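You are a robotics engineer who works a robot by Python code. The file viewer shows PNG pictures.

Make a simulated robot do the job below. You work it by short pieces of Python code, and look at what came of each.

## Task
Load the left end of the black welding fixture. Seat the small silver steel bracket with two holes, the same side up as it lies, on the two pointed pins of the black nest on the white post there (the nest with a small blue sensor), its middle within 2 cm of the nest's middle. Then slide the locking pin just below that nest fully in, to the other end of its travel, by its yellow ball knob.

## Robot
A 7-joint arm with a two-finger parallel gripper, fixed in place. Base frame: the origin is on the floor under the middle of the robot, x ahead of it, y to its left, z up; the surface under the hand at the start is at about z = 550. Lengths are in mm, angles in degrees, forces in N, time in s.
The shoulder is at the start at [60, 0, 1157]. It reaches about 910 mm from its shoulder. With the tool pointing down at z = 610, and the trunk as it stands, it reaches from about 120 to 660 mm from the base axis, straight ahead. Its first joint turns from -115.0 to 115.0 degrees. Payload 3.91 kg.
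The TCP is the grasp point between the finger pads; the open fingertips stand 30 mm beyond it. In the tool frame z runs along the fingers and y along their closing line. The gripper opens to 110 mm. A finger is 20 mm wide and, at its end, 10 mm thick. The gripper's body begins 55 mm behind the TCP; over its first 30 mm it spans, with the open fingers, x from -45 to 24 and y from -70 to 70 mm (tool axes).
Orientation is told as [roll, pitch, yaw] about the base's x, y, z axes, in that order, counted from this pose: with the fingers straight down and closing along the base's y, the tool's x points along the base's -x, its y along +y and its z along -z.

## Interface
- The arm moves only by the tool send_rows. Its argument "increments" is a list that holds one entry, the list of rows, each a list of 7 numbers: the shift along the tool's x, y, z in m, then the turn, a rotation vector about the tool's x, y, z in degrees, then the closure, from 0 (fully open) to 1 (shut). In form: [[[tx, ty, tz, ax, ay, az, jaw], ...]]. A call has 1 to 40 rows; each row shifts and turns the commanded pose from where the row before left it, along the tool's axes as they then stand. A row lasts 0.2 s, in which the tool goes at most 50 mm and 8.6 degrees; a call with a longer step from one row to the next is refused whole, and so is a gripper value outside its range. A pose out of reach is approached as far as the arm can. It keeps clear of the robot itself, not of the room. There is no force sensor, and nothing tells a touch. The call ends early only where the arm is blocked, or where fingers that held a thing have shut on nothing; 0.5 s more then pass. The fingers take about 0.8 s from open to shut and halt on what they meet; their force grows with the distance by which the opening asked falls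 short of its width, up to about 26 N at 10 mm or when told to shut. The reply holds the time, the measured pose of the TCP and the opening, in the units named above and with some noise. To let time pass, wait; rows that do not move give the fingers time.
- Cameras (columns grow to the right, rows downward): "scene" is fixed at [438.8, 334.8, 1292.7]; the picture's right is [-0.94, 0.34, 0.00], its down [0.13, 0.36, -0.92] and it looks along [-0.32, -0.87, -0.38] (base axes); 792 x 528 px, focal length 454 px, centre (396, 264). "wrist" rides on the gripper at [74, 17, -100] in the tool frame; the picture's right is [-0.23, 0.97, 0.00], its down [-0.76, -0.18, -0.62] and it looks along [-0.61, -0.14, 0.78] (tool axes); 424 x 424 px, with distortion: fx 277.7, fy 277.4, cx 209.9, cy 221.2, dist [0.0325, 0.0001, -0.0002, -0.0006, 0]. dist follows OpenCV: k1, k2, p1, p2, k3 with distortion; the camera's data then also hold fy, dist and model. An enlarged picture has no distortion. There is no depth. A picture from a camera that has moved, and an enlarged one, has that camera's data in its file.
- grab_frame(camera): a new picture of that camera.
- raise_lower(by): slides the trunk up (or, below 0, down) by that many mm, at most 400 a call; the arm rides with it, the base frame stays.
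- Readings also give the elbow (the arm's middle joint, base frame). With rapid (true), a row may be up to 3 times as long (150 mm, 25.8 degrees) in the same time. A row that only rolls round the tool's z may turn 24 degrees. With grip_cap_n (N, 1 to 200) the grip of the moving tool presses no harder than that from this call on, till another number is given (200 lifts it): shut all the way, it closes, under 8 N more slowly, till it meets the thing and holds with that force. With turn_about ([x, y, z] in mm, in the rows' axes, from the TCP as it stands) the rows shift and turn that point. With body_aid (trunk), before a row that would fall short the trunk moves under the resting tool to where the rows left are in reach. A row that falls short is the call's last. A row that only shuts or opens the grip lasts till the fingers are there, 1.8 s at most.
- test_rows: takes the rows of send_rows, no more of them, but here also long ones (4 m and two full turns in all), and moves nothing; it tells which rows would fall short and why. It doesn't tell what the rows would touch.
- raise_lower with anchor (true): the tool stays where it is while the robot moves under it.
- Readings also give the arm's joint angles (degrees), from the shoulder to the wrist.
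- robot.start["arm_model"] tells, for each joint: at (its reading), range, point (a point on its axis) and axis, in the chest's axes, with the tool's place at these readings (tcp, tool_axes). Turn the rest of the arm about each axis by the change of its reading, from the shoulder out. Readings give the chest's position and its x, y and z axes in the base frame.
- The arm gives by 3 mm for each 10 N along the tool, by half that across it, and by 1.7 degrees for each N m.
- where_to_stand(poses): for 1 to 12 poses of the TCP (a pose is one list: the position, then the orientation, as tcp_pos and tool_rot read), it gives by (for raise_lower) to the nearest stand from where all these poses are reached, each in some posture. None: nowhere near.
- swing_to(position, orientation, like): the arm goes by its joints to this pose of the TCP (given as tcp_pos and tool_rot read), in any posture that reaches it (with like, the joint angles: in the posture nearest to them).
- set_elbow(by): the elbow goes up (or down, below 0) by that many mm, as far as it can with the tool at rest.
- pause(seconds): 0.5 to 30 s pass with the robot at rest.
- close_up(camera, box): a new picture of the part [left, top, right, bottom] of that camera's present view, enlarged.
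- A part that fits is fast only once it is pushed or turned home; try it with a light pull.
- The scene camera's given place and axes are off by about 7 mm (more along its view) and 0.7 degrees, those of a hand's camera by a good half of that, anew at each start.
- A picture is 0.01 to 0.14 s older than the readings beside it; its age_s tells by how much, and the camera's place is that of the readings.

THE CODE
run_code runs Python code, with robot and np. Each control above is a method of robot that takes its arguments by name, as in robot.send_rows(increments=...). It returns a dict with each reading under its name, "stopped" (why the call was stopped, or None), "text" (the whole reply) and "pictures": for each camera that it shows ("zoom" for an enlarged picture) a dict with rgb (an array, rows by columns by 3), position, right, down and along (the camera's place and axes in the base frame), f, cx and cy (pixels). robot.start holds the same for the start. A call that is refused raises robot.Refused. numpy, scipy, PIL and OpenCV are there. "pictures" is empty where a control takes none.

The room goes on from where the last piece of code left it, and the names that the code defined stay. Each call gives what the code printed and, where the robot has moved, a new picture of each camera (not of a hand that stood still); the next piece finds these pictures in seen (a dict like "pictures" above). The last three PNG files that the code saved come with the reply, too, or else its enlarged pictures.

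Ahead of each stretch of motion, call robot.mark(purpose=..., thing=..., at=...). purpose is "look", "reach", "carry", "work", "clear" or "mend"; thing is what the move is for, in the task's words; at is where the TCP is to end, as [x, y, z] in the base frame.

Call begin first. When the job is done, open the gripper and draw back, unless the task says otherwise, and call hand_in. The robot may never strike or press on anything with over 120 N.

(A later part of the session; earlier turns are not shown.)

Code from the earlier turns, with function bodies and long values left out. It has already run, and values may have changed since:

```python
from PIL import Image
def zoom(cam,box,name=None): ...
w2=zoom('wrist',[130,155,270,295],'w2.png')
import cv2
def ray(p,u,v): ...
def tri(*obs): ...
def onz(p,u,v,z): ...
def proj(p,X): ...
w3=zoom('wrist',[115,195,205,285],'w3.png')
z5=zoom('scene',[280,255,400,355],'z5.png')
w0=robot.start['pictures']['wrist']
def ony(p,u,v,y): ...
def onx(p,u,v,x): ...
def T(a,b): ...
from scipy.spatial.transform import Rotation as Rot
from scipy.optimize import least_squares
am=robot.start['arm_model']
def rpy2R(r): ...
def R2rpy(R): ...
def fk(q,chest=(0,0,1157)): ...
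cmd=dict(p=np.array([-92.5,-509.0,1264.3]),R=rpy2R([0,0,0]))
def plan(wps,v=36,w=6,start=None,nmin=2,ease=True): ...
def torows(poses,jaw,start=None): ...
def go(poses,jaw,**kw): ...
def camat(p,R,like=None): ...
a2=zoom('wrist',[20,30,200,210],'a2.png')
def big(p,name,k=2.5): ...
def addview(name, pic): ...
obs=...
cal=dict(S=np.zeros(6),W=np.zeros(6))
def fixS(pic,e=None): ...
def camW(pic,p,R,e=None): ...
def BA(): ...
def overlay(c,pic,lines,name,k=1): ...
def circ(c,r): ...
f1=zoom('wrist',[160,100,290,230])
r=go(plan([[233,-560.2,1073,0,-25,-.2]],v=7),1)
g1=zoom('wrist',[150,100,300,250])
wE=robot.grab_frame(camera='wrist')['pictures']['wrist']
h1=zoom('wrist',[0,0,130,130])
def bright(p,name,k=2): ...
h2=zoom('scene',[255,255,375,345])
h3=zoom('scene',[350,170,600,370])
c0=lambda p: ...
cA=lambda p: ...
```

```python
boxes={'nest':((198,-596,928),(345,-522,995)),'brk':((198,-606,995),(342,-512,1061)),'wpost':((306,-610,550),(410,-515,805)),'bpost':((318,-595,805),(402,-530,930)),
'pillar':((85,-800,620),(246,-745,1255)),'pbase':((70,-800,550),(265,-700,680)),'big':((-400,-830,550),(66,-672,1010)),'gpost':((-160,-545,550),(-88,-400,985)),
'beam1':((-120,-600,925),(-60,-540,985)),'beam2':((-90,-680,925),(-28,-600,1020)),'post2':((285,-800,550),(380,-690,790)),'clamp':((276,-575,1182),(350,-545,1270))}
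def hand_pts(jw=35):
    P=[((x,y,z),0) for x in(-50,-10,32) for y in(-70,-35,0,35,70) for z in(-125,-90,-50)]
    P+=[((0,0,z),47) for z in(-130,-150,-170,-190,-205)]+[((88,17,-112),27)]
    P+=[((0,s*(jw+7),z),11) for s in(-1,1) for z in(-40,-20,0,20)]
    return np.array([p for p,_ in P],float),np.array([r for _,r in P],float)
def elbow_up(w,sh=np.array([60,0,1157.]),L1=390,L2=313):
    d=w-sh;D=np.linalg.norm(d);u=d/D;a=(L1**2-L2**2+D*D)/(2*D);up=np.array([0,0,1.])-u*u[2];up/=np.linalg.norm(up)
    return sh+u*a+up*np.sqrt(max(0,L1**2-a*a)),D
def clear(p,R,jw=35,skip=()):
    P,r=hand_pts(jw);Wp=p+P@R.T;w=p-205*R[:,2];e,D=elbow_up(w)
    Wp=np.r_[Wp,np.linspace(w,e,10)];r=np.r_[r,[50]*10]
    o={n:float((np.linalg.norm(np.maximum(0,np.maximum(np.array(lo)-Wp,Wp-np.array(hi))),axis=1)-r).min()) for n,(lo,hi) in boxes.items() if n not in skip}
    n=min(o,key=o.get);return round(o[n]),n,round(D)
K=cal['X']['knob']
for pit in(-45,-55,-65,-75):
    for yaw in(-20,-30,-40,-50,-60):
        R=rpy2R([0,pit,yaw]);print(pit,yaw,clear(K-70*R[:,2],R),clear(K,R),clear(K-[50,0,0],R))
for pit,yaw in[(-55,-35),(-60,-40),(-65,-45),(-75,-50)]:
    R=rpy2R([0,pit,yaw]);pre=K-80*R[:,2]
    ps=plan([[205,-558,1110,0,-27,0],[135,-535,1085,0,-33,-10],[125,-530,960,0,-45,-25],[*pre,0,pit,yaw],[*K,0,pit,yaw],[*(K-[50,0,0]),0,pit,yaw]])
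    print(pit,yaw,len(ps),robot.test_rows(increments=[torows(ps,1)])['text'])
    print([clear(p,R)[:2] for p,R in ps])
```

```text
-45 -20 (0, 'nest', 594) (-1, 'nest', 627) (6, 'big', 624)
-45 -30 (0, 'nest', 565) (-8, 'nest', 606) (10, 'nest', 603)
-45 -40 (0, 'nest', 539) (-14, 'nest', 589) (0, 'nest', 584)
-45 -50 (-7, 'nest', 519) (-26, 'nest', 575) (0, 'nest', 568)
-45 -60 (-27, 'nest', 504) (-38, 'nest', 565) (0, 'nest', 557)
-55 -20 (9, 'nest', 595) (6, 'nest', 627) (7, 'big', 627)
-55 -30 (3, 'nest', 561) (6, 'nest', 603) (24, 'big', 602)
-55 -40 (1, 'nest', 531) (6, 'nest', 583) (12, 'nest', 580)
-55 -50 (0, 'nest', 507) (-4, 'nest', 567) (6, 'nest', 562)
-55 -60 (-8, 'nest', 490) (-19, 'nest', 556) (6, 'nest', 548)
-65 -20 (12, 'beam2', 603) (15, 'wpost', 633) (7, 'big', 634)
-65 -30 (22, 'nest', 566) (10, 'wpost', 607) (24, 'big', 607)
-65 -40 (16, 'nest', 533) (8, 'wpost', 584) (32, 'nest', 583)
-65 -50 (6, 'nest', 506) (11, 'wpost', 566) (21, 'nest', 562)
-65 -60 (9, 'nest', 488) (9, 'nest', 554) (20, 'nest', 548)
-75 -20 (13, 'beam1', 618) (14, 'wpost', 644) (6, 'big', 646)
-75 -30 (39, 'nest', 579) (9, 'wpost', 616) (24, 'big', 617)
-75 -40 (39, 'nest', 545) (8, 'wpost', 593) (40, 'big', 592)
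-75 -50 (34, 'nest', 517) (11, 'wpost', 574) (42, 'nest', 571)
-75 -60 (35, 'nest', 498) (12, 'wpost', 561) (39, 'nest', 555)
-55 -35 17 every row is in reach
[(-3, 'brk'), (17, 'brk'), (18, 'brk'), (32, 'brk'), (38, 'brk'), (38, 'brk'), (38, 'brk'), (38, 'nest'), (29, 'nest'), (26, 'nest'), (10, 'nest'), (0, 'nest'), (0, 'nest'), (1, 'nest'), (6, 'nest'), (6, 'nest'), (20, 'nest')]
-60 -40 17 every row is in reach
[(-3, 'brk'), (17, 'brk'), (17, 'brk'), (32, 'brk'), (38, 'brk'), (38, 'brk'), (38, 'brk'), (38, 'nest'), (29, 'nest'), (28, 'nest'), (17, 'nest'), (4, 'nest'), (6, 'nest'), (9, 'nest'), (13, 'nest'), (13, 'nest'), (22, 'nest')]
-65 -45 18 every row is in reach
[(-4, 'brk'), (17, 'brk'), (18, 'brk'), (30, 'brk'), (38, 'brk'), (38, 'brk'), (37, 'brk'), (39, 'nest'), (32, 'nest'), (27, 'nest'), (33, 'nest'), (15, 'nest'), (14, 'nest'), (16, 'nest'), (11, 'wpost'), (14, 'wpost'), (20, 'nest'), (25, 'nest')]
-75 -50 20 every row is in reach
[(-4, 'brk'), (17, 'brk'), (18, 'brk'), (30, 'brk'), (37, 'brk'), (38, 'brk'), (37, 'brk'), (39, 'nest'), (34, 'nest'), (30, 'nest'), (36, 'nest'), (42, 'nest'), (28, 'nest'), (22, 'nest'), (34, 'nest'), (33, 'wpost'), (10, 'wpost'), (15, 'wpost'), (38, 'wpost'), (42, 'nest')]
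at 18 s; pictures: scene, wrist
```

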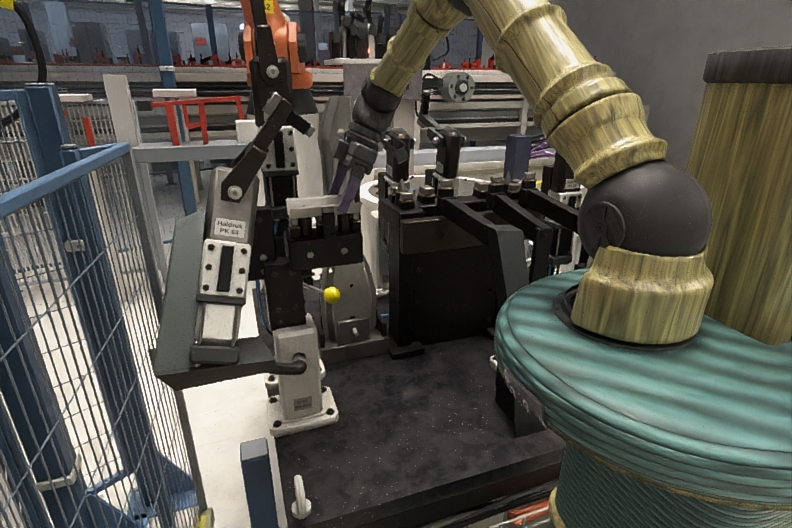

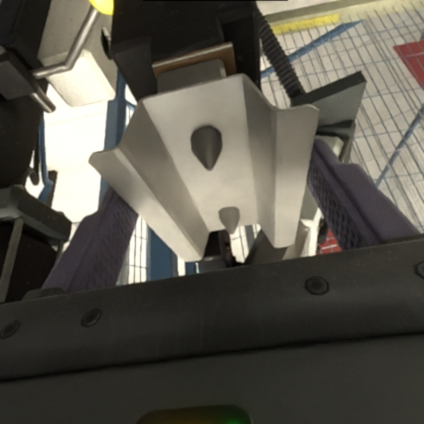

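```python
ori=[0,-72,-42];Rk=rpy2R(ori);G=K-11*Rk[:,2];pre=K-75*Rk[:,2]
wps=[[214,-560,1110,0,-25,0],[140,-545,1095,0,-32,-8],[122,-540,970,0,-50,-26],[150,-560,865,0,-68,-39],[*pre,*ori]]
psK=plan(wps,v=26,w=5)
q=np.array(r['joint angles'])
def ik(p,R,q0):
    def f(q):
        t,Rt,_=fk(q);return np.r_[(t-p),Rot.from_matrix(Rt@R.T).as_rotvec(degrees=True)*5,(q-q0)*.02]
    return least_squares(f,q0).x
allp=psK+[(G,Rk),(G-[25,0,0],Rk),(G-[50,0,0],Rk)]
jawK=np.clip((np.arange(len(psK))-7)/6,0,1)*(1-64/110)
for i,(p,R) in enumerate(allp):
    q=ik(p,R,q);print(p.round(),clear(p,R,55*(1-jawK[min(i,len(psK)-1)])),q.round(),fk(q)[2][3].round())
print(robot.test_rows(increments=[torows(allp[:len(psK)]+[((pre+G)/2,Rk)]+allp[len(psK):],1)])['text'])
```

```text
[ 230. -560. 1084.] (4, 'brk', 577) [ 84.  43.   4.  83.  28.  54. -97.] [  93. -288. 1418.]
[ 223. -560. 1102.] (16, 'brk', 580) [ 84.  41.   4.  82.  27.  56. -97.] [  90. -282. 1426.]
[ 207. -559. 1110.] (23, 'brk', 577) [ 86.  40.   4.  83.  28.  57. -98.] [  80. -278. 1431.]
[ 179. -554. 1106.] (22, 'brk', 563) [  91.   39.    5.   87.   31.   55. -101.] [  60. -273. 1436.]
[ 150. -548. 1100.] (34, 'brk', 549) [  95.   38.    6.   90.   34.   54. -105.] [  40. -268. 1440.]
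[ 138. -544. 1092.] (39, 'brk', 538) [  98.   38.    7.   93.   38.   51. -108.] [  26. -267. 1440.]
[ 132. -543. 1075.] (38, 'brk', 524) [ 102.   39.    9.   97.   43.   47. -113.] [  11. -269. 1435.]
[ 128. -542. 1051.] (37, 'brk', 509) [ 105.   41.   13.  100.   49.   42. -119.] [  -7. -277. 1424.]
[ 125. -541. 1022.] (35, 'brk', 497) [ 110.   45.   17.  103.   57.   38. -127.] [ -30. -286. 1407.]
[ 123. -540.  993.] (36, 'brk', 487) [ 114.   49.   22.  105.   64.   33. -136.] [ -57. -296. 1383.]
[ 122. -540.  968.] (34, 'nest', 480) [ 118.   54.   26.  107.   73.   29. -146.] [ -85. -303. 1356.]
[ 124. -542.  943.] (28, 'nest', 476) [ 122.   60.   30.  108.   84.   28. -160.] [-109. -310. 1323.]
[ 129. -545.  917.] (27, 'nest', 477) [ 122.   65.   31.  108.   95.   29. -173.] [-120. -320. 1290.]
[ 137. -551.  893.] (26, 'gpost', 482) [ 122.   70.   30.  107.  104.   33. -182.] [-123. -330. 1258.]
[ 146. -557.  873.] (36, 'gpost', 490) [ 121.   75.   30.  105.  110.   38. -189.] [-123. -338. 1226.]
[ 157. -565.  857.] (35, 'nest', 500) [ 120.   79.   31.  103.  113.   40. -192.] [-117. -345. 1200.]
[ 174. -577.  843.] (27, 'nest', 514) [ 118.   82.   31.   99.  116.   42. -194.] [-104. -353. 1179.]
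[ 188. -587.  836.] (30, 'nest', 525) [ 116.   84.   32.   96.  117.   42. -194.] [ -93. -359. 1166.]
[ 196. -593.  833.] (32, 'nest', 531) [ 115.   85.   32.   95.  118.   42. -195.] [ -87. -362. 1160.]
[ 241. -633.  813.] (15, 'wpost', 577) [ 108.   90.   34.   83.  118.   38. -190.] [ -42. -376. 1128.]
[ 216. -633.  813.] (33, 'nest', 576) [ 111.   89.   33.   83.  114.   38. -187.] [ -58. -371. 1130.]
[ 191. -633.  813.] (42, 'nest', 576) [ 113.   89.   32.   83.  110.   39. -184.] [ -73. -366. 1133.]
every row is in reach
at 18 s; pictures: scene, wrist
```

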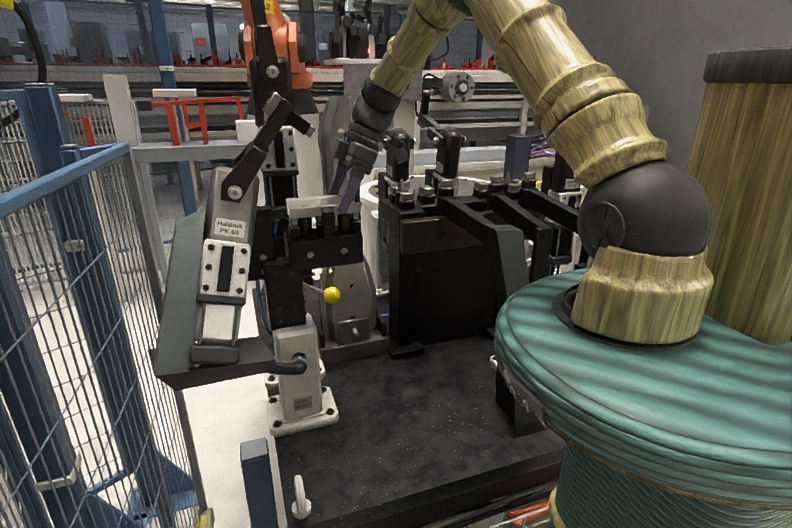

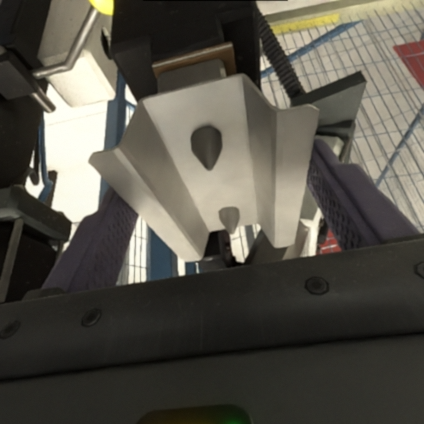

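```python
lo,hi=np.array(am['range']).T
def ik(p,R,q0,e=None):
    def f(q):
        t,Rt,J=fk(q);return np.r_[(t-p),Rot.from_matrix(Rt@R.T).as_rotvec(degrees=True)*5,(q-q0)*.02]
    return least_squares(f,np.clip(q0,lo+.01,hi-.01),bounds=(lo,hi)).x
def clearq(q,jw):
    p,R,J=fk(q);P,rr=hand_pts(jw);Wp=np.r_[p+P@R.T,np.linspace(J[5],J[3],10)];rr=np.r_[rr,[50]*10]
    o={n:float((np.linalg.norm(np.maximum(0,np.maximum(np.array(l)-Wp,Wp-np.array(h))),axis=1)-rr).min()) for n,(l,h) in boxes.items()}
    n=min(o,key=o.get);return round(o[n]),n
def rolled(o,a): return list(R2rpy(rpy2R(o)@Rot.from_euler('z',a,degrees=True).as_matrix()))
for roll in (0,30,50):
    ori=rolled([0,-72,-44],roll);Rk=rpy2R(ori);G=K-11*Rk[:,2];pre=K-75*Rk[:,2]
    wps=[[214,-560,1110,0,-25,0],[142,-548,1095,*rolled([0,-30,-12],roll*.25)],[122,-550,970,*rolled([0,-48,-36],roll*.7)],[150,-562,865,*rolled([0,-68,-43],roll*.95)],[*pre,*ori]]
    psK=plan(wps,v=26,w=5);jawK=np.clip((np.arange(len(psK))-6)/6,0,1)*(1-64/110)
    allp=psK+[((pre+G)/2,Rk),(G,Rk),(G-[25,0,0],Rk),(G-[50,0,0],Rk)]
    q=np.array(r['joint angles']);print('roll',roll,np.round(ori,1),'closing',Rk[:,1].round(2))
    for i,(p,R) in enumerate(allp):
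        q=ik(p,R,q)
        if i>5 and (i%2==0 or i>len(allp)-5): print(p.round(),clearq(q,55*(1-jawK[min(i,len(psK)-1)])),clear(p,R,32)[:2],q.round(),fk(q)[2][3].round())
    print(robot.test_rows(increments=[torows(allp,1)])['text'])
```

```text
roll 0 [  0. -72. -44.] closing [0.69 0.72 0.  ]
[ 135. -548. 1079.] (29, 'brk') (30, 'brk') [  99.   38.    7.   97.   42.   44. -107.] [  24. -265. 1442.]
[ 127. -549. 1040.] (27, 'brk') (33, 'brk') [ 106.   41.   14.  103.   55.   34. -118.] [  -9. -276. 1425.]
[ 122. -549.  992.] (28, 'nest') (32, 'nest') [ 112.   48.   20.  108.   77.   27. -140.] [ -45. -294. 1392.]
[ 124. -551.  945.] (27, 'nest') (27, 'nest') [ 112.   55.   19.  111.  104.   33. -167.] [ -56. -319. 1350.]
[ 137. -556.  894.] (38, 'nest') (38, 'nest') [  96.   64.   -2.  109.  120.   59. -172.] [  20. -363. 1295.]
[ 157. -566.  856.] (31, 'nest') (31, 'nest') [  89.   73.   -9.  104.  130.   73. -172.] [  63. -382. 1236.]
[ 190. -586.  836.] (30, 'nest') (30, 'nest') [  86.   77.   -6.   98.  134.   72. -172.] [  80. -387. 1206.]
[ 219. -612.  823.] (30, 'nest') (30, 'nest') [  84.   80.   -5.   91.  136.   68. -170.] [  96. -388. 1187.]
[ 241. -633.  813.] (14, 'wpost') (14, 'wpost') [  83.   83.   -4.   84.  137.   64. -167.] [ 107. -387. 1170.]
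[ 216. -633.  813.] (32, 'nest') (32, 'nest') [  85.   83.   -5.   84.  134.   66. -167.] [  92. -389. 1170.]
[ 191. -633.  813.] (41, 'nest') (41, 'nest') [  87.   83.   -6.   84.  132.   67. -166.] [  77. -390. 1170.]
every row is in reach
roll 30 [  57.   -55.5 -105.8] closing [0.71 0.52 0.48]
[ 140. -548. 1092.] (27, 'brk') (27, 'brk') [ 95.  37.   3.  94.  39.  50. -97.] [  41. -264. 1444.]
[ 132. -548. 1071.] (19, 'brk') (26, 'brk') [  99.   38.    6.   99.   47.   44. -100.] [  23. -268. 1439.]
[ 126. -549. 1039.] (22, 'brk') (26, 'brk') [ 104.   41.   11.  103.   59.   37. -106.] [-1.000e+00 -2.780e+02  1.425e+03]
[ 123. -549. 1002.] (26, 'brk') (26, 'brk') [ 110.   46.   17.  107.   74.   30. -117.] [ -32. -291. 1400.]
[ 122. -550.  964.] (24, 'nest') (24, 'nest') [ 112.   52.   19.  110.   96.   29. -136.] [ -51. -308. 1369.]
[ 130. -553.  918.] (16, 'nest') (16, 'nest') [ 112.   61.   18.  110.  112.   39. -151.] [ -63. -335. 1316.]
[ 145. -560.  874.] (34, 'nest') (34, 'nest') [ 112.   71.   19.  107.  120.   49. -159.] [ -71. -356. 1251.]
[ 175. -576.  844.] (13, 'nest') (13, 'nest') [ 110.   78.   21.  101.  123.   52. -161.] [ -58. -369. 1203.]
[ 197. -591.  833.] (5, 'nest') (5, 'nest') [ 107.   81.   22.   97.  125.   52. -161.] [ -43. -376. 1183.]
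[ 219. -612.  823.] (3, 'nest') (3, 'nest') [ 105.   83.   23.   91.  125.   49. -159.] [ -23. -381. 1167.]
[ 241. -633.  813.] (2, 'nest') (2, 'nest') [ 102.   86.   24.   84.  125.   46. -156.] [  -4. -385. 1150.]
[ 216. -633.  813.] (13, 'nest') (13, 'nest') [ 104.   86.   23.   84.  122.   47. -154.] [ -20. -382. 1152.]
[ 191. -633.  813.] (25, 'nest') (25, 'nest') [ 106.   85.   22.   84.  119.   48. -152.] [ -35. -379. 1154.]
every row is in reach
roll 50 [  67.   -37.7 -119.5] closing [0.62 0.3  0.73]
[ 146. -548. 1098.] (27, 'brk') (26, 'brk') [ 93.  37.   2.  92.  37.  52. -93.] [  49. -265. 1444.]
[ 137. -548. 1085.] (20, 'brk') (24, 'brk') [ 95.  38.   3.  96.  43.  48. -92.] [  37. -265. 1443.]
[ 130. -548. 1064.] (18, 'brk') (22, 'brk') [ 99.  39.   5. 100.  51.  43. -94.] [  22. -271. 1436.]
[ 126. -549. 1037.] (23, 'brk') (23, 'brk') [103.  42.   9. 104.  62.  38. -98.] [   3. -280. 1423.]
[ 123. -549. 1005.] (23, 'brk') (23, 'brk') [ 107.   45.   13.  107.   75.   33. -105.] [ -20. -292. 1404.]
[ 122. -550.  972.] (22, 'nest') (22, 'nest') [ 110.   50.   17.  110.   92.   30. -117.] [ -38. -305. 1380.]
[ 126. -552.  935.] (18, 'nest') (18, 'nest') [ 111.   57.   17.  110.  107.   37. -131.] [ -55. -327. 1337.]
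[ 138. -557.  892.] (17, 'nest') (17, 'nest') [ 112.   66.   18.  108.  117.   45. -138.] [ -66. -348. 1280.]
[ 156. -565.  858.] (34, 'nest') (34, 'nest') [ 111.   75.   20.  105.  122.   51. -141.] [ -68. -362. 1225.]
[ 190. -586.  836.] (18, 'nest') (18, 'nest') [ 108.   80.   22.   98.  124.   52. -141.] [ -48. -374. 1189.]
[ 219. -612.  823.] (8, 'nest') (8, 'nest') [ 105.   84.   23.   91.  125.   49. -139.] [ -24. -381. 1167.]
[ 241. -633.  813.] (6, 'nest') (6, 'nest') [ 102.   86.   24.   84.  125.   46. -136.] [  -4. -385. 1150.]
[ 216. -633.  813.] (20, 'nest') (20, 'nest') [ 104.   86.   23.   84.  122.   47. -134.] [ -20. -382. 1152.]
[ 191. -633.  813.] (31, 'nest') (31, 'nest') [ 106.   85.   22.   84.  119.   48. -132.] [ -35. -379. 1154.]
every row is in reach
at 18 s; pictures: scene, wrist
```

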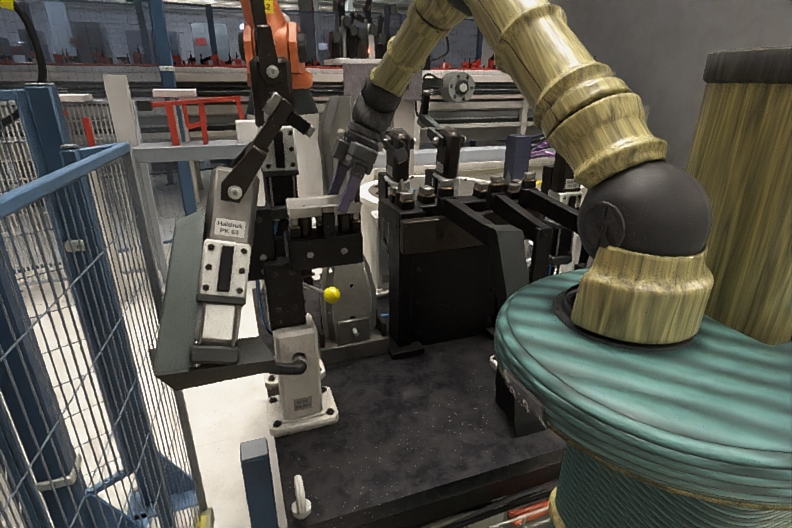

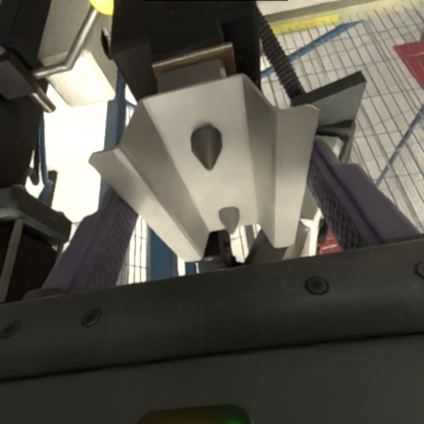

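```python
roll=26
ori=rolled([0,-79,-46],roll);Rk=rpy2R(ori);G=K-11*Rk[:,2];pre=K-80*Rk[:,2]
wps=[[214,-560,1110,0,-25,0],[136,-546,1095,*rolled([0,-30,-12],roll*.25)],[114,-544,970,*rolled([0,-49,-37],roll*.7)],[140,-554,860,*rolled([0,-72,-45],roll*.95)],[*pre,*ori]]
psK=plan(wps,v=26,w=5);jawK=np.clip((np.arange(len(psK))-5)/6,0,1)*(1-64/110)
allp=psK+[((pre+G)/2,Rk),(G,Rk),(G-[25,0,0],Rk),(G-[50,0,0],Rk)]
q=np.array(r['joint angles']);print('roll',roll,np.round(ori,1),'closing',Rk[:,1].round(2))
for i,(p,R) in enumerate(allp):
    q=ik(p,R,q)
    print(p.round(),clearq(q,55*(1-jawK[min(i,len(psK)-1)])),clear(p,R,32)[:2],q.round(),fk(q)[2][3].round())
print(robot.test_rows(increments=[torows(allp,1)])['text'])
```

```text
roll 26 [  66.1  -61.9 -114.6] closing [0.7  0.56 0.43]
[ 230. -560. 1083.] (3, 'brk') (-7, 'brk') [ 84.  43.   4.  83.  28.  54. -97.] [  93. -288. 1418.]
[ 223. -560. 1102.] (16, 'brk') (12, 'brk') [ 84.  41.   4.  82.  27.  56. -97.] [  90. -282. 1425.]
[ 208. -560. 1110.] (23, 'brk') (20, 'brk') [ 86.  40.   3.  83.  28.  57. -97.] [  82. -278. 1431.]
[ 186. -556. 1108.] (21, 'brk') (18, 'brk') [ 89.  39.   3.  86.  30.  55. -97.] [  69. -273. 1436.]
[ 161. -551. 1103.] (27, 'brk') (22, 'brk') [ 92.  38.   3.  89.  33.  54. -98.] [  55. -267. 1441.]
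[ 141. -547. 1098.] (34, 'brk') (32, 'brk') [ 94.  37.   3.  92.  35.  52. -98.] [  44. -264. 1445.]
[ 134. -546. 1092.] (32, 'brk') (33, 'brk') [ 96.  37.   4.  95.  39.  49. -98.] [  36. -262. 1445.]
[ 129. -545. 1083.] (29, 'brk') (33, 'brk') [  98.   37.    5.   97.   43.   46. -100.] [  27. -263. 1444.]
[ 125. -545. 1070.] (29, 'brk') (33, 'brk') [ 100.   38.    7.  100.   48.   43. -102.] [  17. -266. 1440.]
[ 122. -545. 1055.] (30, 'brk') (34, 'brk') [ 103.   39.    9.  102.   53.   40. -105.] [   5. -269. 1434.]
[ 119. -544. 1038.] (32, 'brk') (34, 'brk') [ 106.   41.   12.  105.   60.   36. -110.] [  -9. -275. 1426.]
[ 117. -544. 1020.] (34, 'brk') (34, 'brk') [ 109.   43.   15.  107.   67.   33. -115.] [ -24. -281. 1415.]
[ 115. -544. 1002.] (34, 'nest') (34, 'nest') [ 112.   46.   18.  109.   76.   29. -123.] [ -41. -287. 1401.]
[ 114. -544.  983.] (33, 'nest') (33, 'nest') [ 112.   48.   18.  111.   88.   29. -132.] [ -47. -296. 1388.]
[ 114. -544.  965.] (32, 'nest') (32, 'nest') [ 112.   51.   17.  112.   99.   32. -141.] [ -51. -306. 1373.]
[ 116. -545.  945.] (30, 'nest') (30, 'nest') [ 112.   55.   16.  112.  107.   37. -150.] [ -57. -318. 1350.]
[ 119. -546.  923.] (26, 'nest') (26, 'nest') [ 112.   60.   16.  112.  113.   42. -156.] [ -63. -331. 1323.]
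[ 124. -548.  901.] (27, 'gpost') (27, 'gpost') [ 112.   65.   16.  111.  117.   48. -160.] [ -68. -343. 1292.]
[ 131. -550.  880.] (25, 'gpost') (31, 'gpost') [ 112.   70.   16.  109.  120.   53. -163.] [ -71. -353. 1259.]
[ 139. -553.  863.] (23, 'gpost') (39, 'gpost') [ 112.   74.   17.  107.  122.   58. -165.] [ -74. -360. 1228.]
[ 151. -559.  848.] (25, 'gpost') (39, 'nest') [ 111.   78.   18.  104.  123.   60. -166.] [ -70. -365. 1202.]
[ 170. -570.  836.] (21, 'nest') (21, 'nest') [ 110.   82.   19.  100.  124.   61. -167.] [ -59. -371. 1178.]
[ 186. -579.  828.] (17, 'nest') (17, 'nest') [ 108.   84.   21.   97.  124.   61. -167.] [ -50. -375. 1163.]
[ 194. -584.  825.] (19, 'nest') (19, 'nest') [ 108.   85.   21.   96.  125.   61. -167.] [ -45. -376. 1155.]
[ 218. -608.  818.] (18, 'nest') (18, 'nest') [ 104.   87.   22.   90.  126.   58. -164.] [ -23. -381. 1143.]
[ 241. -633.  812.] (18, 'nest') (18, 'nest') [ 101.   89.   24.   83.  126.   55. -162.] [  -2. -384. 1128.]
[ 216. -633.  812.] (25, 'nest') (25, 'nest') [ 104.   89.   22.   83.  124.   56. -160.] [ -17. -382. 1131.]
[ 191. -633.  812.] (33, 'nest') (33, 'nest') [ 106.   88.   21.   83.  121.   57. -158.] [ -32. -379. 1133.]
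every row is in reach
at 18 s; pictures: scene, wrist
```

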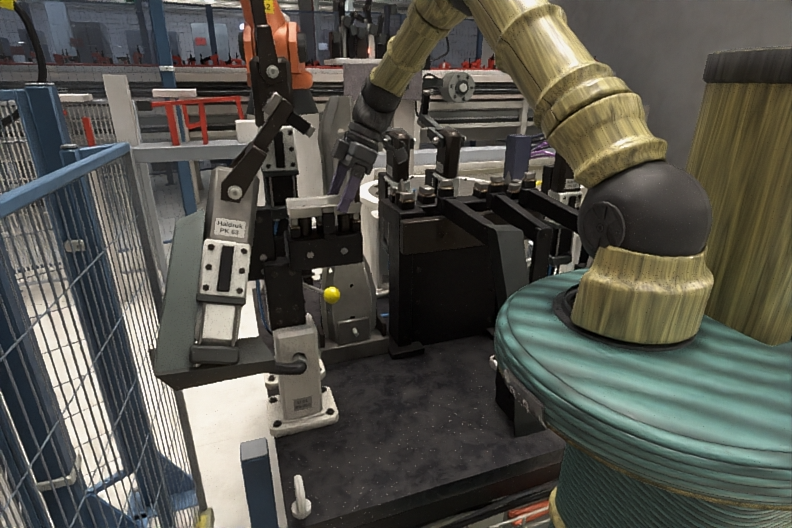

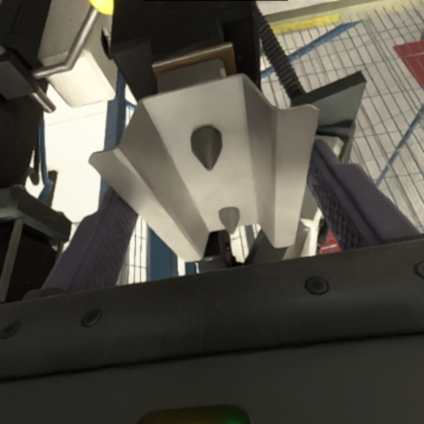

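```python
robot.mark(purpose='clear',thing='small silver steel bracket',at=[136,-546,1095])
ps=[(cmd['p'].copy(),cmd['R'].copy())]+plan(wps[:2],v=26,w=5)
r=go(ps,0)
i1=zoom('wrist',[110,120,310,320]);big(i1,'i1.png',2)
i2=zoom('scene',[275,175,375,245],'i2.png')
```

```text
time_s: 20.1
tcp_pos: [137.5, -546.8, 1095.3]
tool_rot: [3.8, -30.0, -19.3]
finger_gap: 110.0
joint angles: [95.2, 37.0, 3.8, 93.1, 36.5, 50.7, -97.7]
elbow: [37.4, -263.3, 1443.3]
joints allow a turn about the tool's z of: [290.0, -90.0]
trunk travel left (down, up): [-742.0, 248.0]
chest position: [0.1, 0.2, 1157.3]
chest axes: [[1.0, 0.0001, -0.0002], [-0.0001, 1.0, 0.0001], [0.0002, -0.0001, 1.0]]
stopped None cmd [ 136. -546. 1095.] [  3.7 -29.8 -19.5]
at 20 s; pictures: scene, wrist, i1.png, i2.png
```

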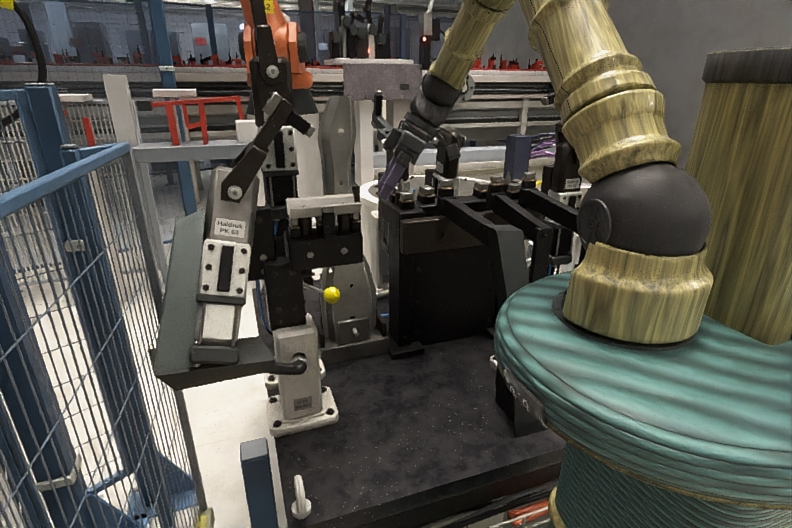

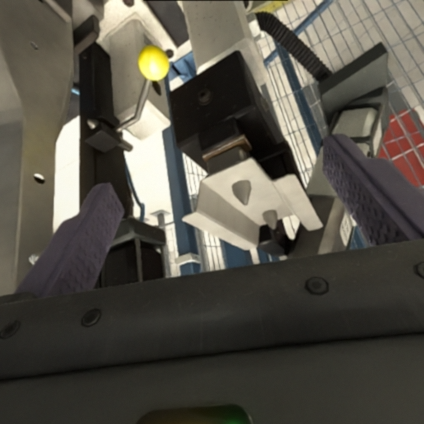

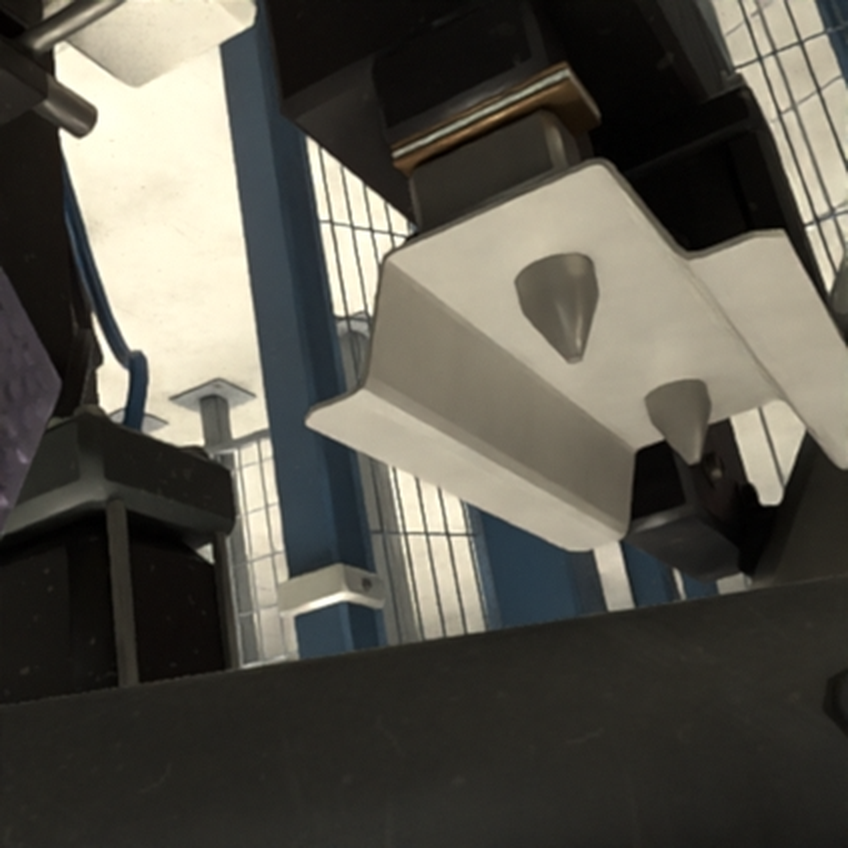

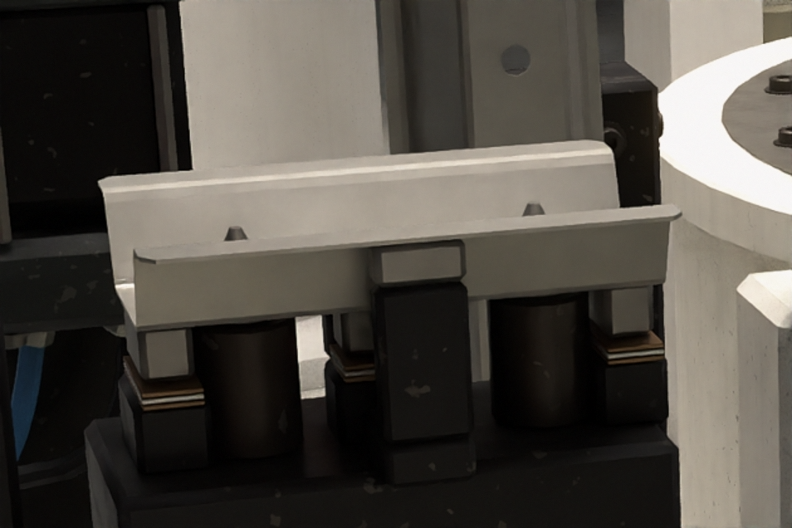

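```python
def ball(pic):
    a=pic['rgb'].astype(int);m=((a[...,0]-a[...,2]>55)&(a[...,1]-a[...,2]>55)&(a[...,2]<.55*a[...,1])).astype(np.uint8)
    cs,_=cv2.findContours(m,cv2.RETR_EXTERNAL,cv2.CHAIN_APPROX_NONE);c=cv2.convexHull(max(cs,key=cv2.contourArea))
    (u,v),(A,B),_=cv2.fitEllipse(c);return u,v,A,B
wF=robot.grab_frame(camera='wrist')['pictures']['wrist'];addview('F',wF)
j1=zoom('wrist',[75,35,195,155]);bright(j1,'j1.png');bb=ball(j1);print(bb)
obs.append(('knob','F',j1,bb[0],bb[1]));obs+=[('p1','F',i1,286.5,179.5),('p2','F',i1,347.5,231)]
BA()
robot.mark(purpose='reach',thing='yellow ball knob',at=[float(x) for x in G])
ps=plan([wps[2],wps[3],[168,-566,834,*ori]],v=26,w=5)
jw=np.clip((np.arange(len(ps))+1)/6,0,1)*(1-64/110)
print([clear(p,R,55*(1-j))[0] for (p,R),j in zip(ps,jw)])
t=robot.test_rows(increments=[torows(ps,jw)])['text'];print(t)
if t.startswith('every'):
    r=go(ps,jw)
    wG=robot.grab_frame(camera='wrist')['pictures']['wrist'];bright(wG,'wG.png')
    k2=zoom('scene',[270,190,510,370]);bright(k2,'k2.png',1.3)
```

```text
(276.67803955078125, 98.674560546875, 106.59487915039062, 123.10751342773438)
cost 8.2 max 1.2 S [-3.08 -7.37 -2.86 -0.11  0.09  0.16] W [-1.39 -2.69  0.07 -0.03 -0.12  0.02]
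bolt [ 291.6 -521.8  574.8]
h1 [ 243.8 -375.1  549.9]
h2 [ 323.8 -375.3  550.1]
knob [ 248.9 -640.   809.8]
lt [ 262.8 -779.   811.4]
p1 [ 229.4 -559.8 1055.2]
p2 [ 309.5 -559.9 1055.6]
spot [ 202.  -408.9  549.1]
[32, 30, 31, 32, 34, 36, 35, 34, 32, 31, 27, 25, 29, 36, 43, 32, 28]
every row is in reach
time_s: 24.0
tcp_pos: [168.0, -566.6, 834.0]
tool_rot: [65.6, -62.0, -114.4]
finger_gap: 64.3
joint angles: [93.1, 80.2, -1.5, 100.6, 132.7, 80.4, -153.7]
elbow: [37.9, -388.1, 1187.3]
joints allow a turn about the tool's z of: [340.0, -50.0]
trunk travel left (down, up): [-742.0, 248.0]
chest position: [0.6, -1.0, 1156.2]
chest axes: [[1.0, 0.0001, -0.0001], [-0.0001, 1.0, 0.0], [0.0001, 0.0, 1.0]]
stopped None cmd [ 168. -566.  834.] [  66.1  -61.9 -114.6]
at 24 s; pictures: scene, wrist, j1.png, wG.png, k2.png
```

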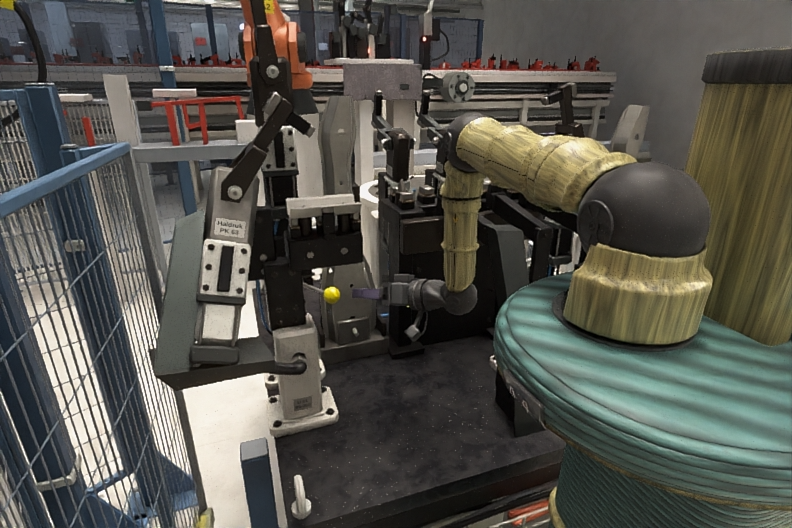

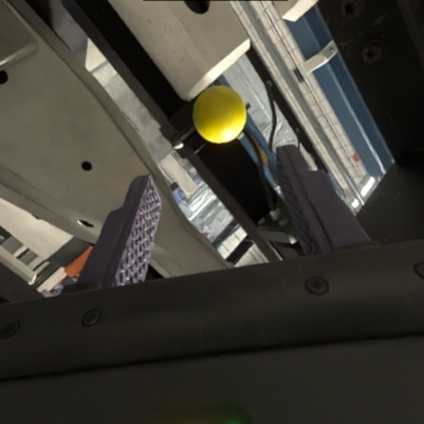

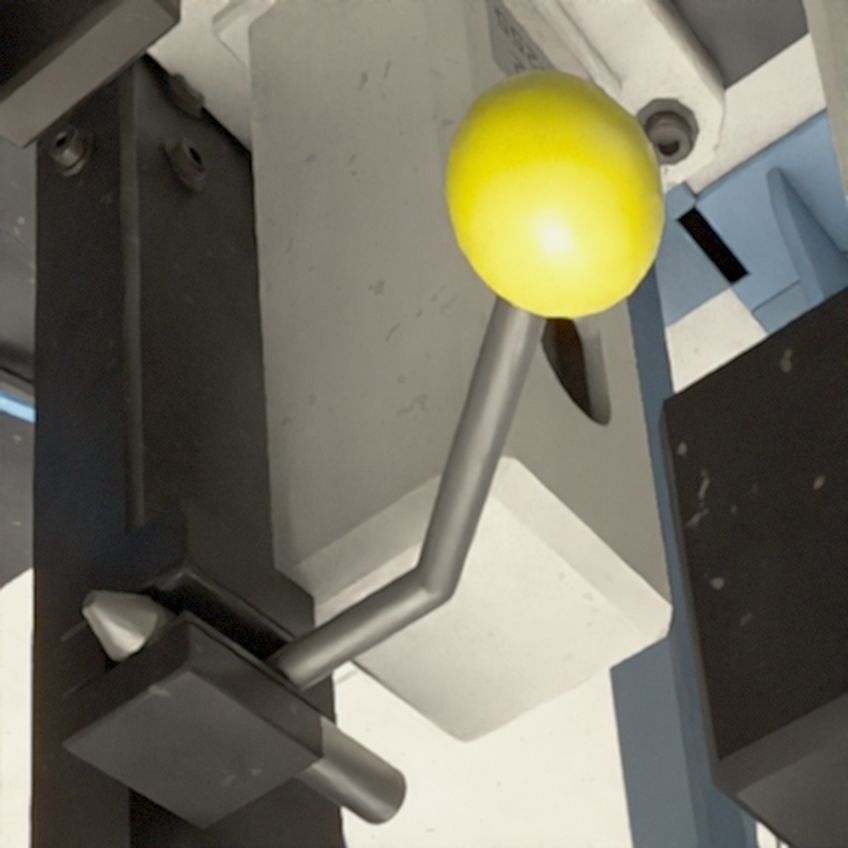

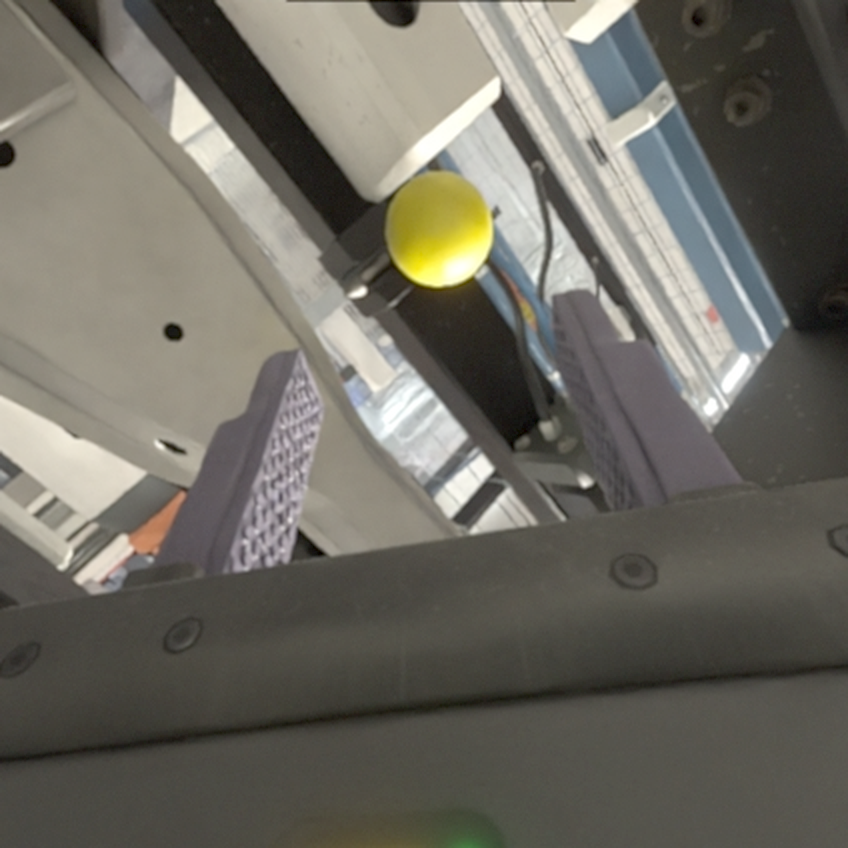

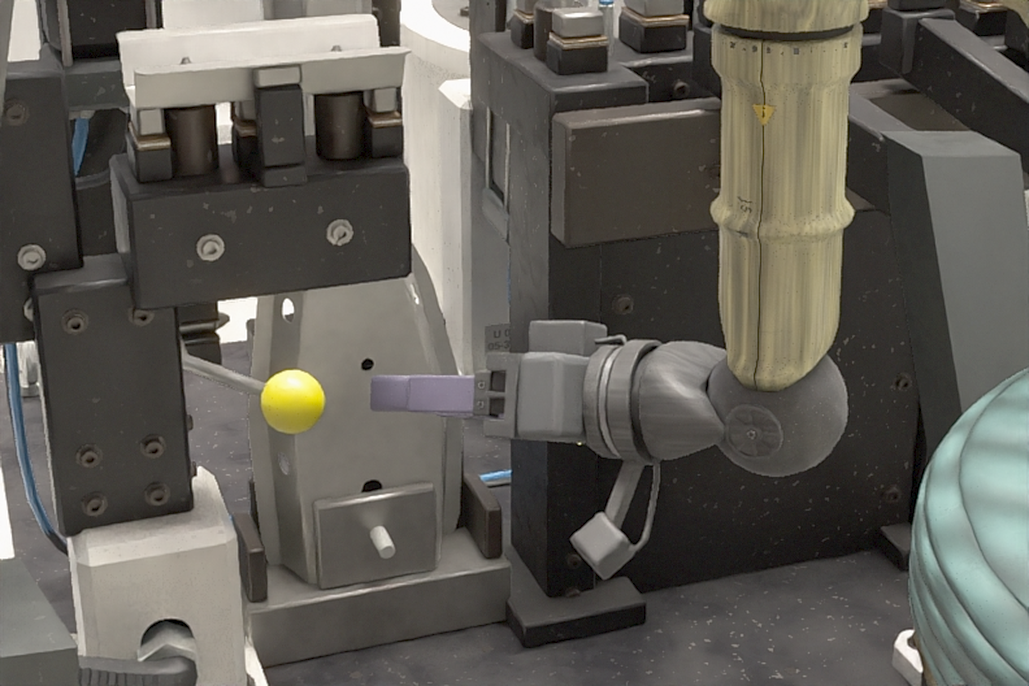

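```python
addview('G',wG)
k1=zoom('wrist',[165,60,275,170]);bb=ball(k1);print(bb)
obs.append(('knob','G',k1,bb[0],bb[1]+1));BA()
K2=cal['X']['knob'];print(K2-K)
if np.linalg.norm(K2-K)<6:
    K=K2;G=K-9*Rk[:,2]
    robot.mark(purpose='reach',thing='yellow ball knob',at=[float(x) for x in G])
    ps=plan([[*(K-70*Rk[:,2]),*ori],[*G,*ori]],v=22)
    j0=1-64/110
    r=go(ps+[ps[-1]]*2,[j0]*(len(ps)+1)+[1])
    m2=zoom('scene',[280,255,400,355],'m2.png')
    m1=robot.grab_frame(camera='wrist')['pictures']['wrist'];bright(m1,'m1.png')
```

```text
(213.63150024414062, 213.43759155273438, 196.31944274902344, 211.6240692138672)
cost 11.2 max 1.2 S [-3.09 -7.18 -4.2  -0.21  0.1   0.15] W [-1.24 -3.05  0.14 -0.03 -0.16 -0.09]
bolt [ 291.4 -521.7  575.7]
h1 [ 243.6 -375.5  550.5]
h2 [ 323.6 -375.5  550.8]
knob [ 248.6 -639.2  811.7]
lt [ 262.8 -778.2  812.8]
p1 [ 229.2 -559.7 1055.6]
p2 [ 309.3 -559.6 1056. ]
spot [ 201.9 -409.2  549.9]
[-0.09197207  1.09598156  2.16969618]
time_s: 26.3
tcp_pos: [242.8, -634.1, 814.1]
tool_rot: [65.7, -61.9, -114.4]
finger_gap: 39.4
joint angles: [86.4, 85.4, 1.9, 82.8, 137.9, 68.7, -147.5]
elbow: [87.8, -387.8, 1152.4]
joints allow a turn about the tool's z of: [340.0, -50.0]
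trunk travel left (down, up): [-742.0, 248.0]
chest position: [0.5, -1.5, 1156.1]
chest axes: [[1.0, 0.0001, 0.0], [-0.0001, 1.0, 0.0004], [0.0, -0.0004, 1.0]]
stopped None cmd [ 242.5 -632.8  813.5] [  66.1  -61.9 -114.6]
at 26 s; pictures: scene, wrist, m2.png, m1.png
```

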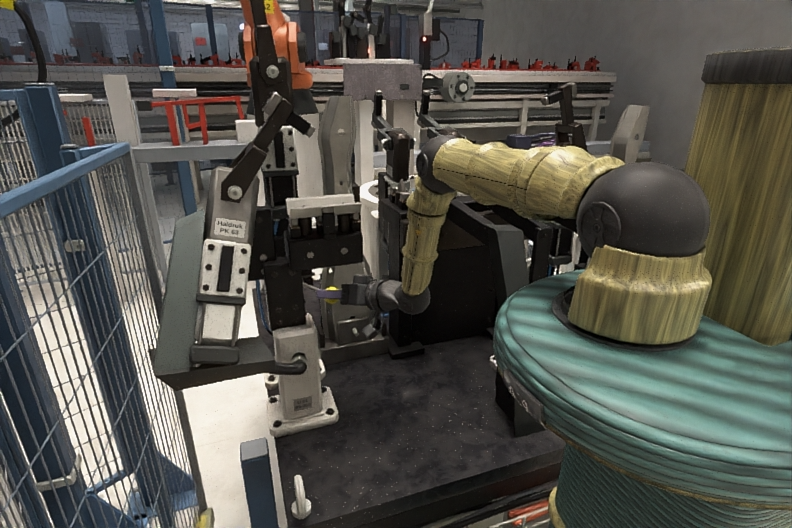

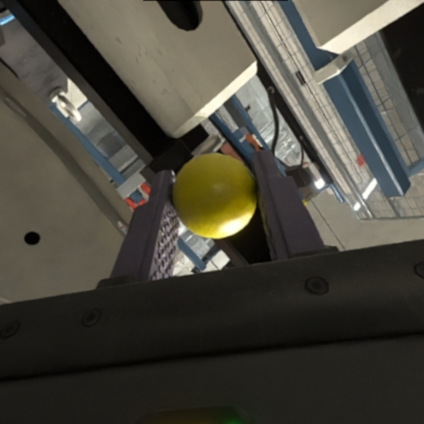

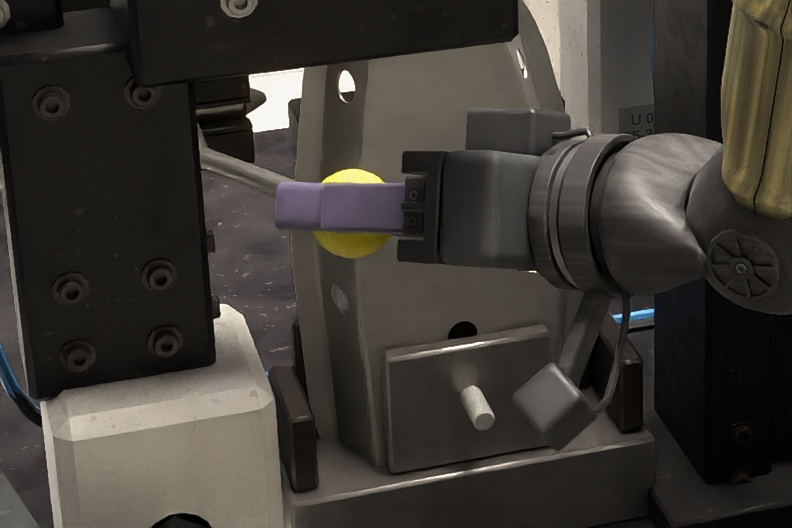

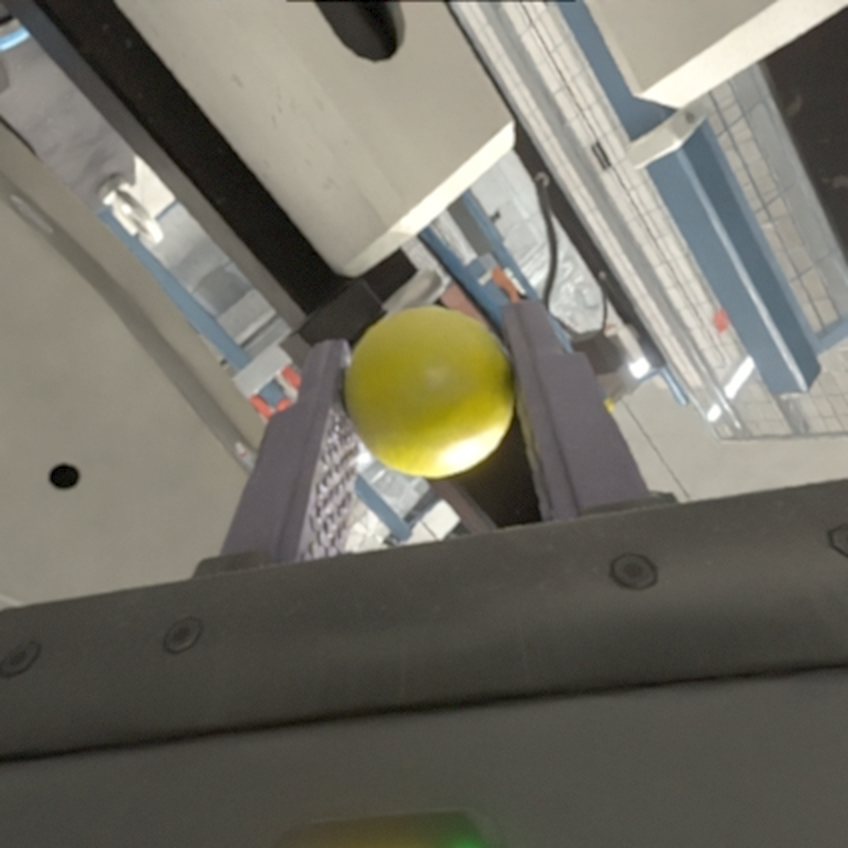

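```python
robot.mark(purpose='work',thing='locking pin by its yellow ball knob',at=[float(x) for x in G-[45,0,0]])
def ball_all(pic):
    a=pic['rgb'].astype(int);m=((a[...,0]-a[...,2]>85)&(a[...,1]-a[...,2]>85)&(a[...,2]<.45*a[...,1])).astype(np.uint8)
    m[:,650:]=0
    m=cv2.morphologyEx(m,cv2.MORPH_OPEN,np.ones((3,3),np.uint8))
    (u,v),rad=cv2.minEnclosingCircle(cv2.findNonZero(m));return u,v,rad
def knobx(pic):
    u,v,rad=ball_all(pic);return ony(fixS(pic),u,v,K[1]),round(rad,1)
print(knobx(z5),knobx(m2))
r=go(plan([[*(G-[35,0,0]),*ori]],v=8),1)
n2=zoom('scene',[280,255,400,355],'n2.png');print(knobx(n2))
```

```text
Traceback (most recent call last):
  File "code26", line 9, in <module>
    print(knobx(z5),knobx(m2))
                    ~~~~~^^^^
  File "code26", line 8, in knobx
    u,v,rad=ball_all(pic);return ony(fixS(pic),u,v,K[1]),round(rad,1)
            ~~~~~~~~^^^^^
  File "code26", line 6, in ball_all
    (u,v),rad=cv2.minEnclosingCircle(cv2.findNonZero(m));return u,v,rad
              ~~~~~~~~~~~~~~~~~~~~~~^^^^^^^^^^^^^^^^^^^^
cv2.error: OpenCV(4.12.0) /io/opencv/modules/imgproc/src/shapedescr.cpp:201: error: (-215:Assertion failed) count >= 0 && (depth == CV_32F || depth == CV_32S) in function 'minEnclosingCircle'
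at 26 s; pictures: none, as the robot has not moved
```

```python
print(m2['rgb'].shape,m2['rgb'][[175,178,238,245,250],352],z5['rgb'][[175,200,238,245,250],352])
n1=zoom('scene',[280,255,400,355],'n1.png');print(n1['rgb'][[175,178,238,245,250],352])
```

```text
(528, 792, 3) [[250 247 153]
 [247 246 148]
 [ 98  83  16]
 [106  92  24]
 [115 100  31]] [[248 246 154]
 [248 243 103]
 [124 110  23]
 [120 107  26]
 [125 111  32]]
[[249 247 150]
 [248 245 151]
 [ 99  84  17]
 [108  95  22]
 [115 101  29]]
at 26 s; pictures: n1.png
```

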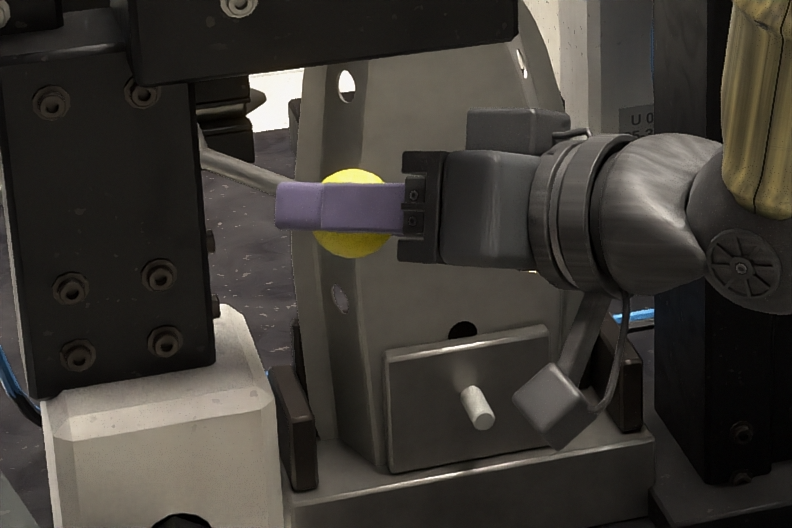

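```python
def ball_all(pic):
    a=pic['rgb'].astype(int);m=((a[...,0]-a[...,2]>45)&(a[...,1]-a[...,2]>40)).astype(np.uint8)
    m[:,620:]=0;m[:120]=0;m[290:]=0
    m=cv2.morphologyEx(m,cv2.MORPH_OPEN,np.ones((3,3),np.uint8))
    (u,v),rad=cv2.minEnclosingCircle(cv2.findNonZero(m));return u,v,rad
print(knobx(z5),knobx(m2))
robot.mark(purpose='work',thing='locking pin by its yellow ball knob',at=[float(x) for x in G-[45,0,0]])
r=go(plan([[*(G-[35,0,0]),*ori]],v=8),1)
n2=zoom('scene',[280,255,400,355],'n2.png');print(knobx(n2))
```

```text
(array([ 248.8, -639.2,  810.9]), 45.1) (array([ 248.7, -639.2,  810.9]), 44.9)
time_s: 28.0
tcp_pos: [211.2, -633.9, 813.5]
tool_rot: [65.6, -61.9, -114.4]
finger_gap: 39.3
joint angles: [88.9, 85.2, 0.2, 83.3, 135.0, 70.4, -145.9]
elbow: [68.3, -388.9, 1153.5]
joints allow a turn about the tool's z of: [330.0, -50.0]
trunk travel left (down, up): [-742.0, 248.0]
chest position: [1.3, -0.2, 1155.6]
chest axes: [[1.0, 0.0001, -0.0004], [-0.0001, 1.0, 0.0005], [0.0004, -0.0005, 1.0]]
stopped None cmd [ 207.5 -632.8  813.5] [  66.1  -61.9 -114.6]
(array([ 217.1, -639.2,  810.7]), 44.6)
at 28 s; pictures: scene, wrist, n2.png
```

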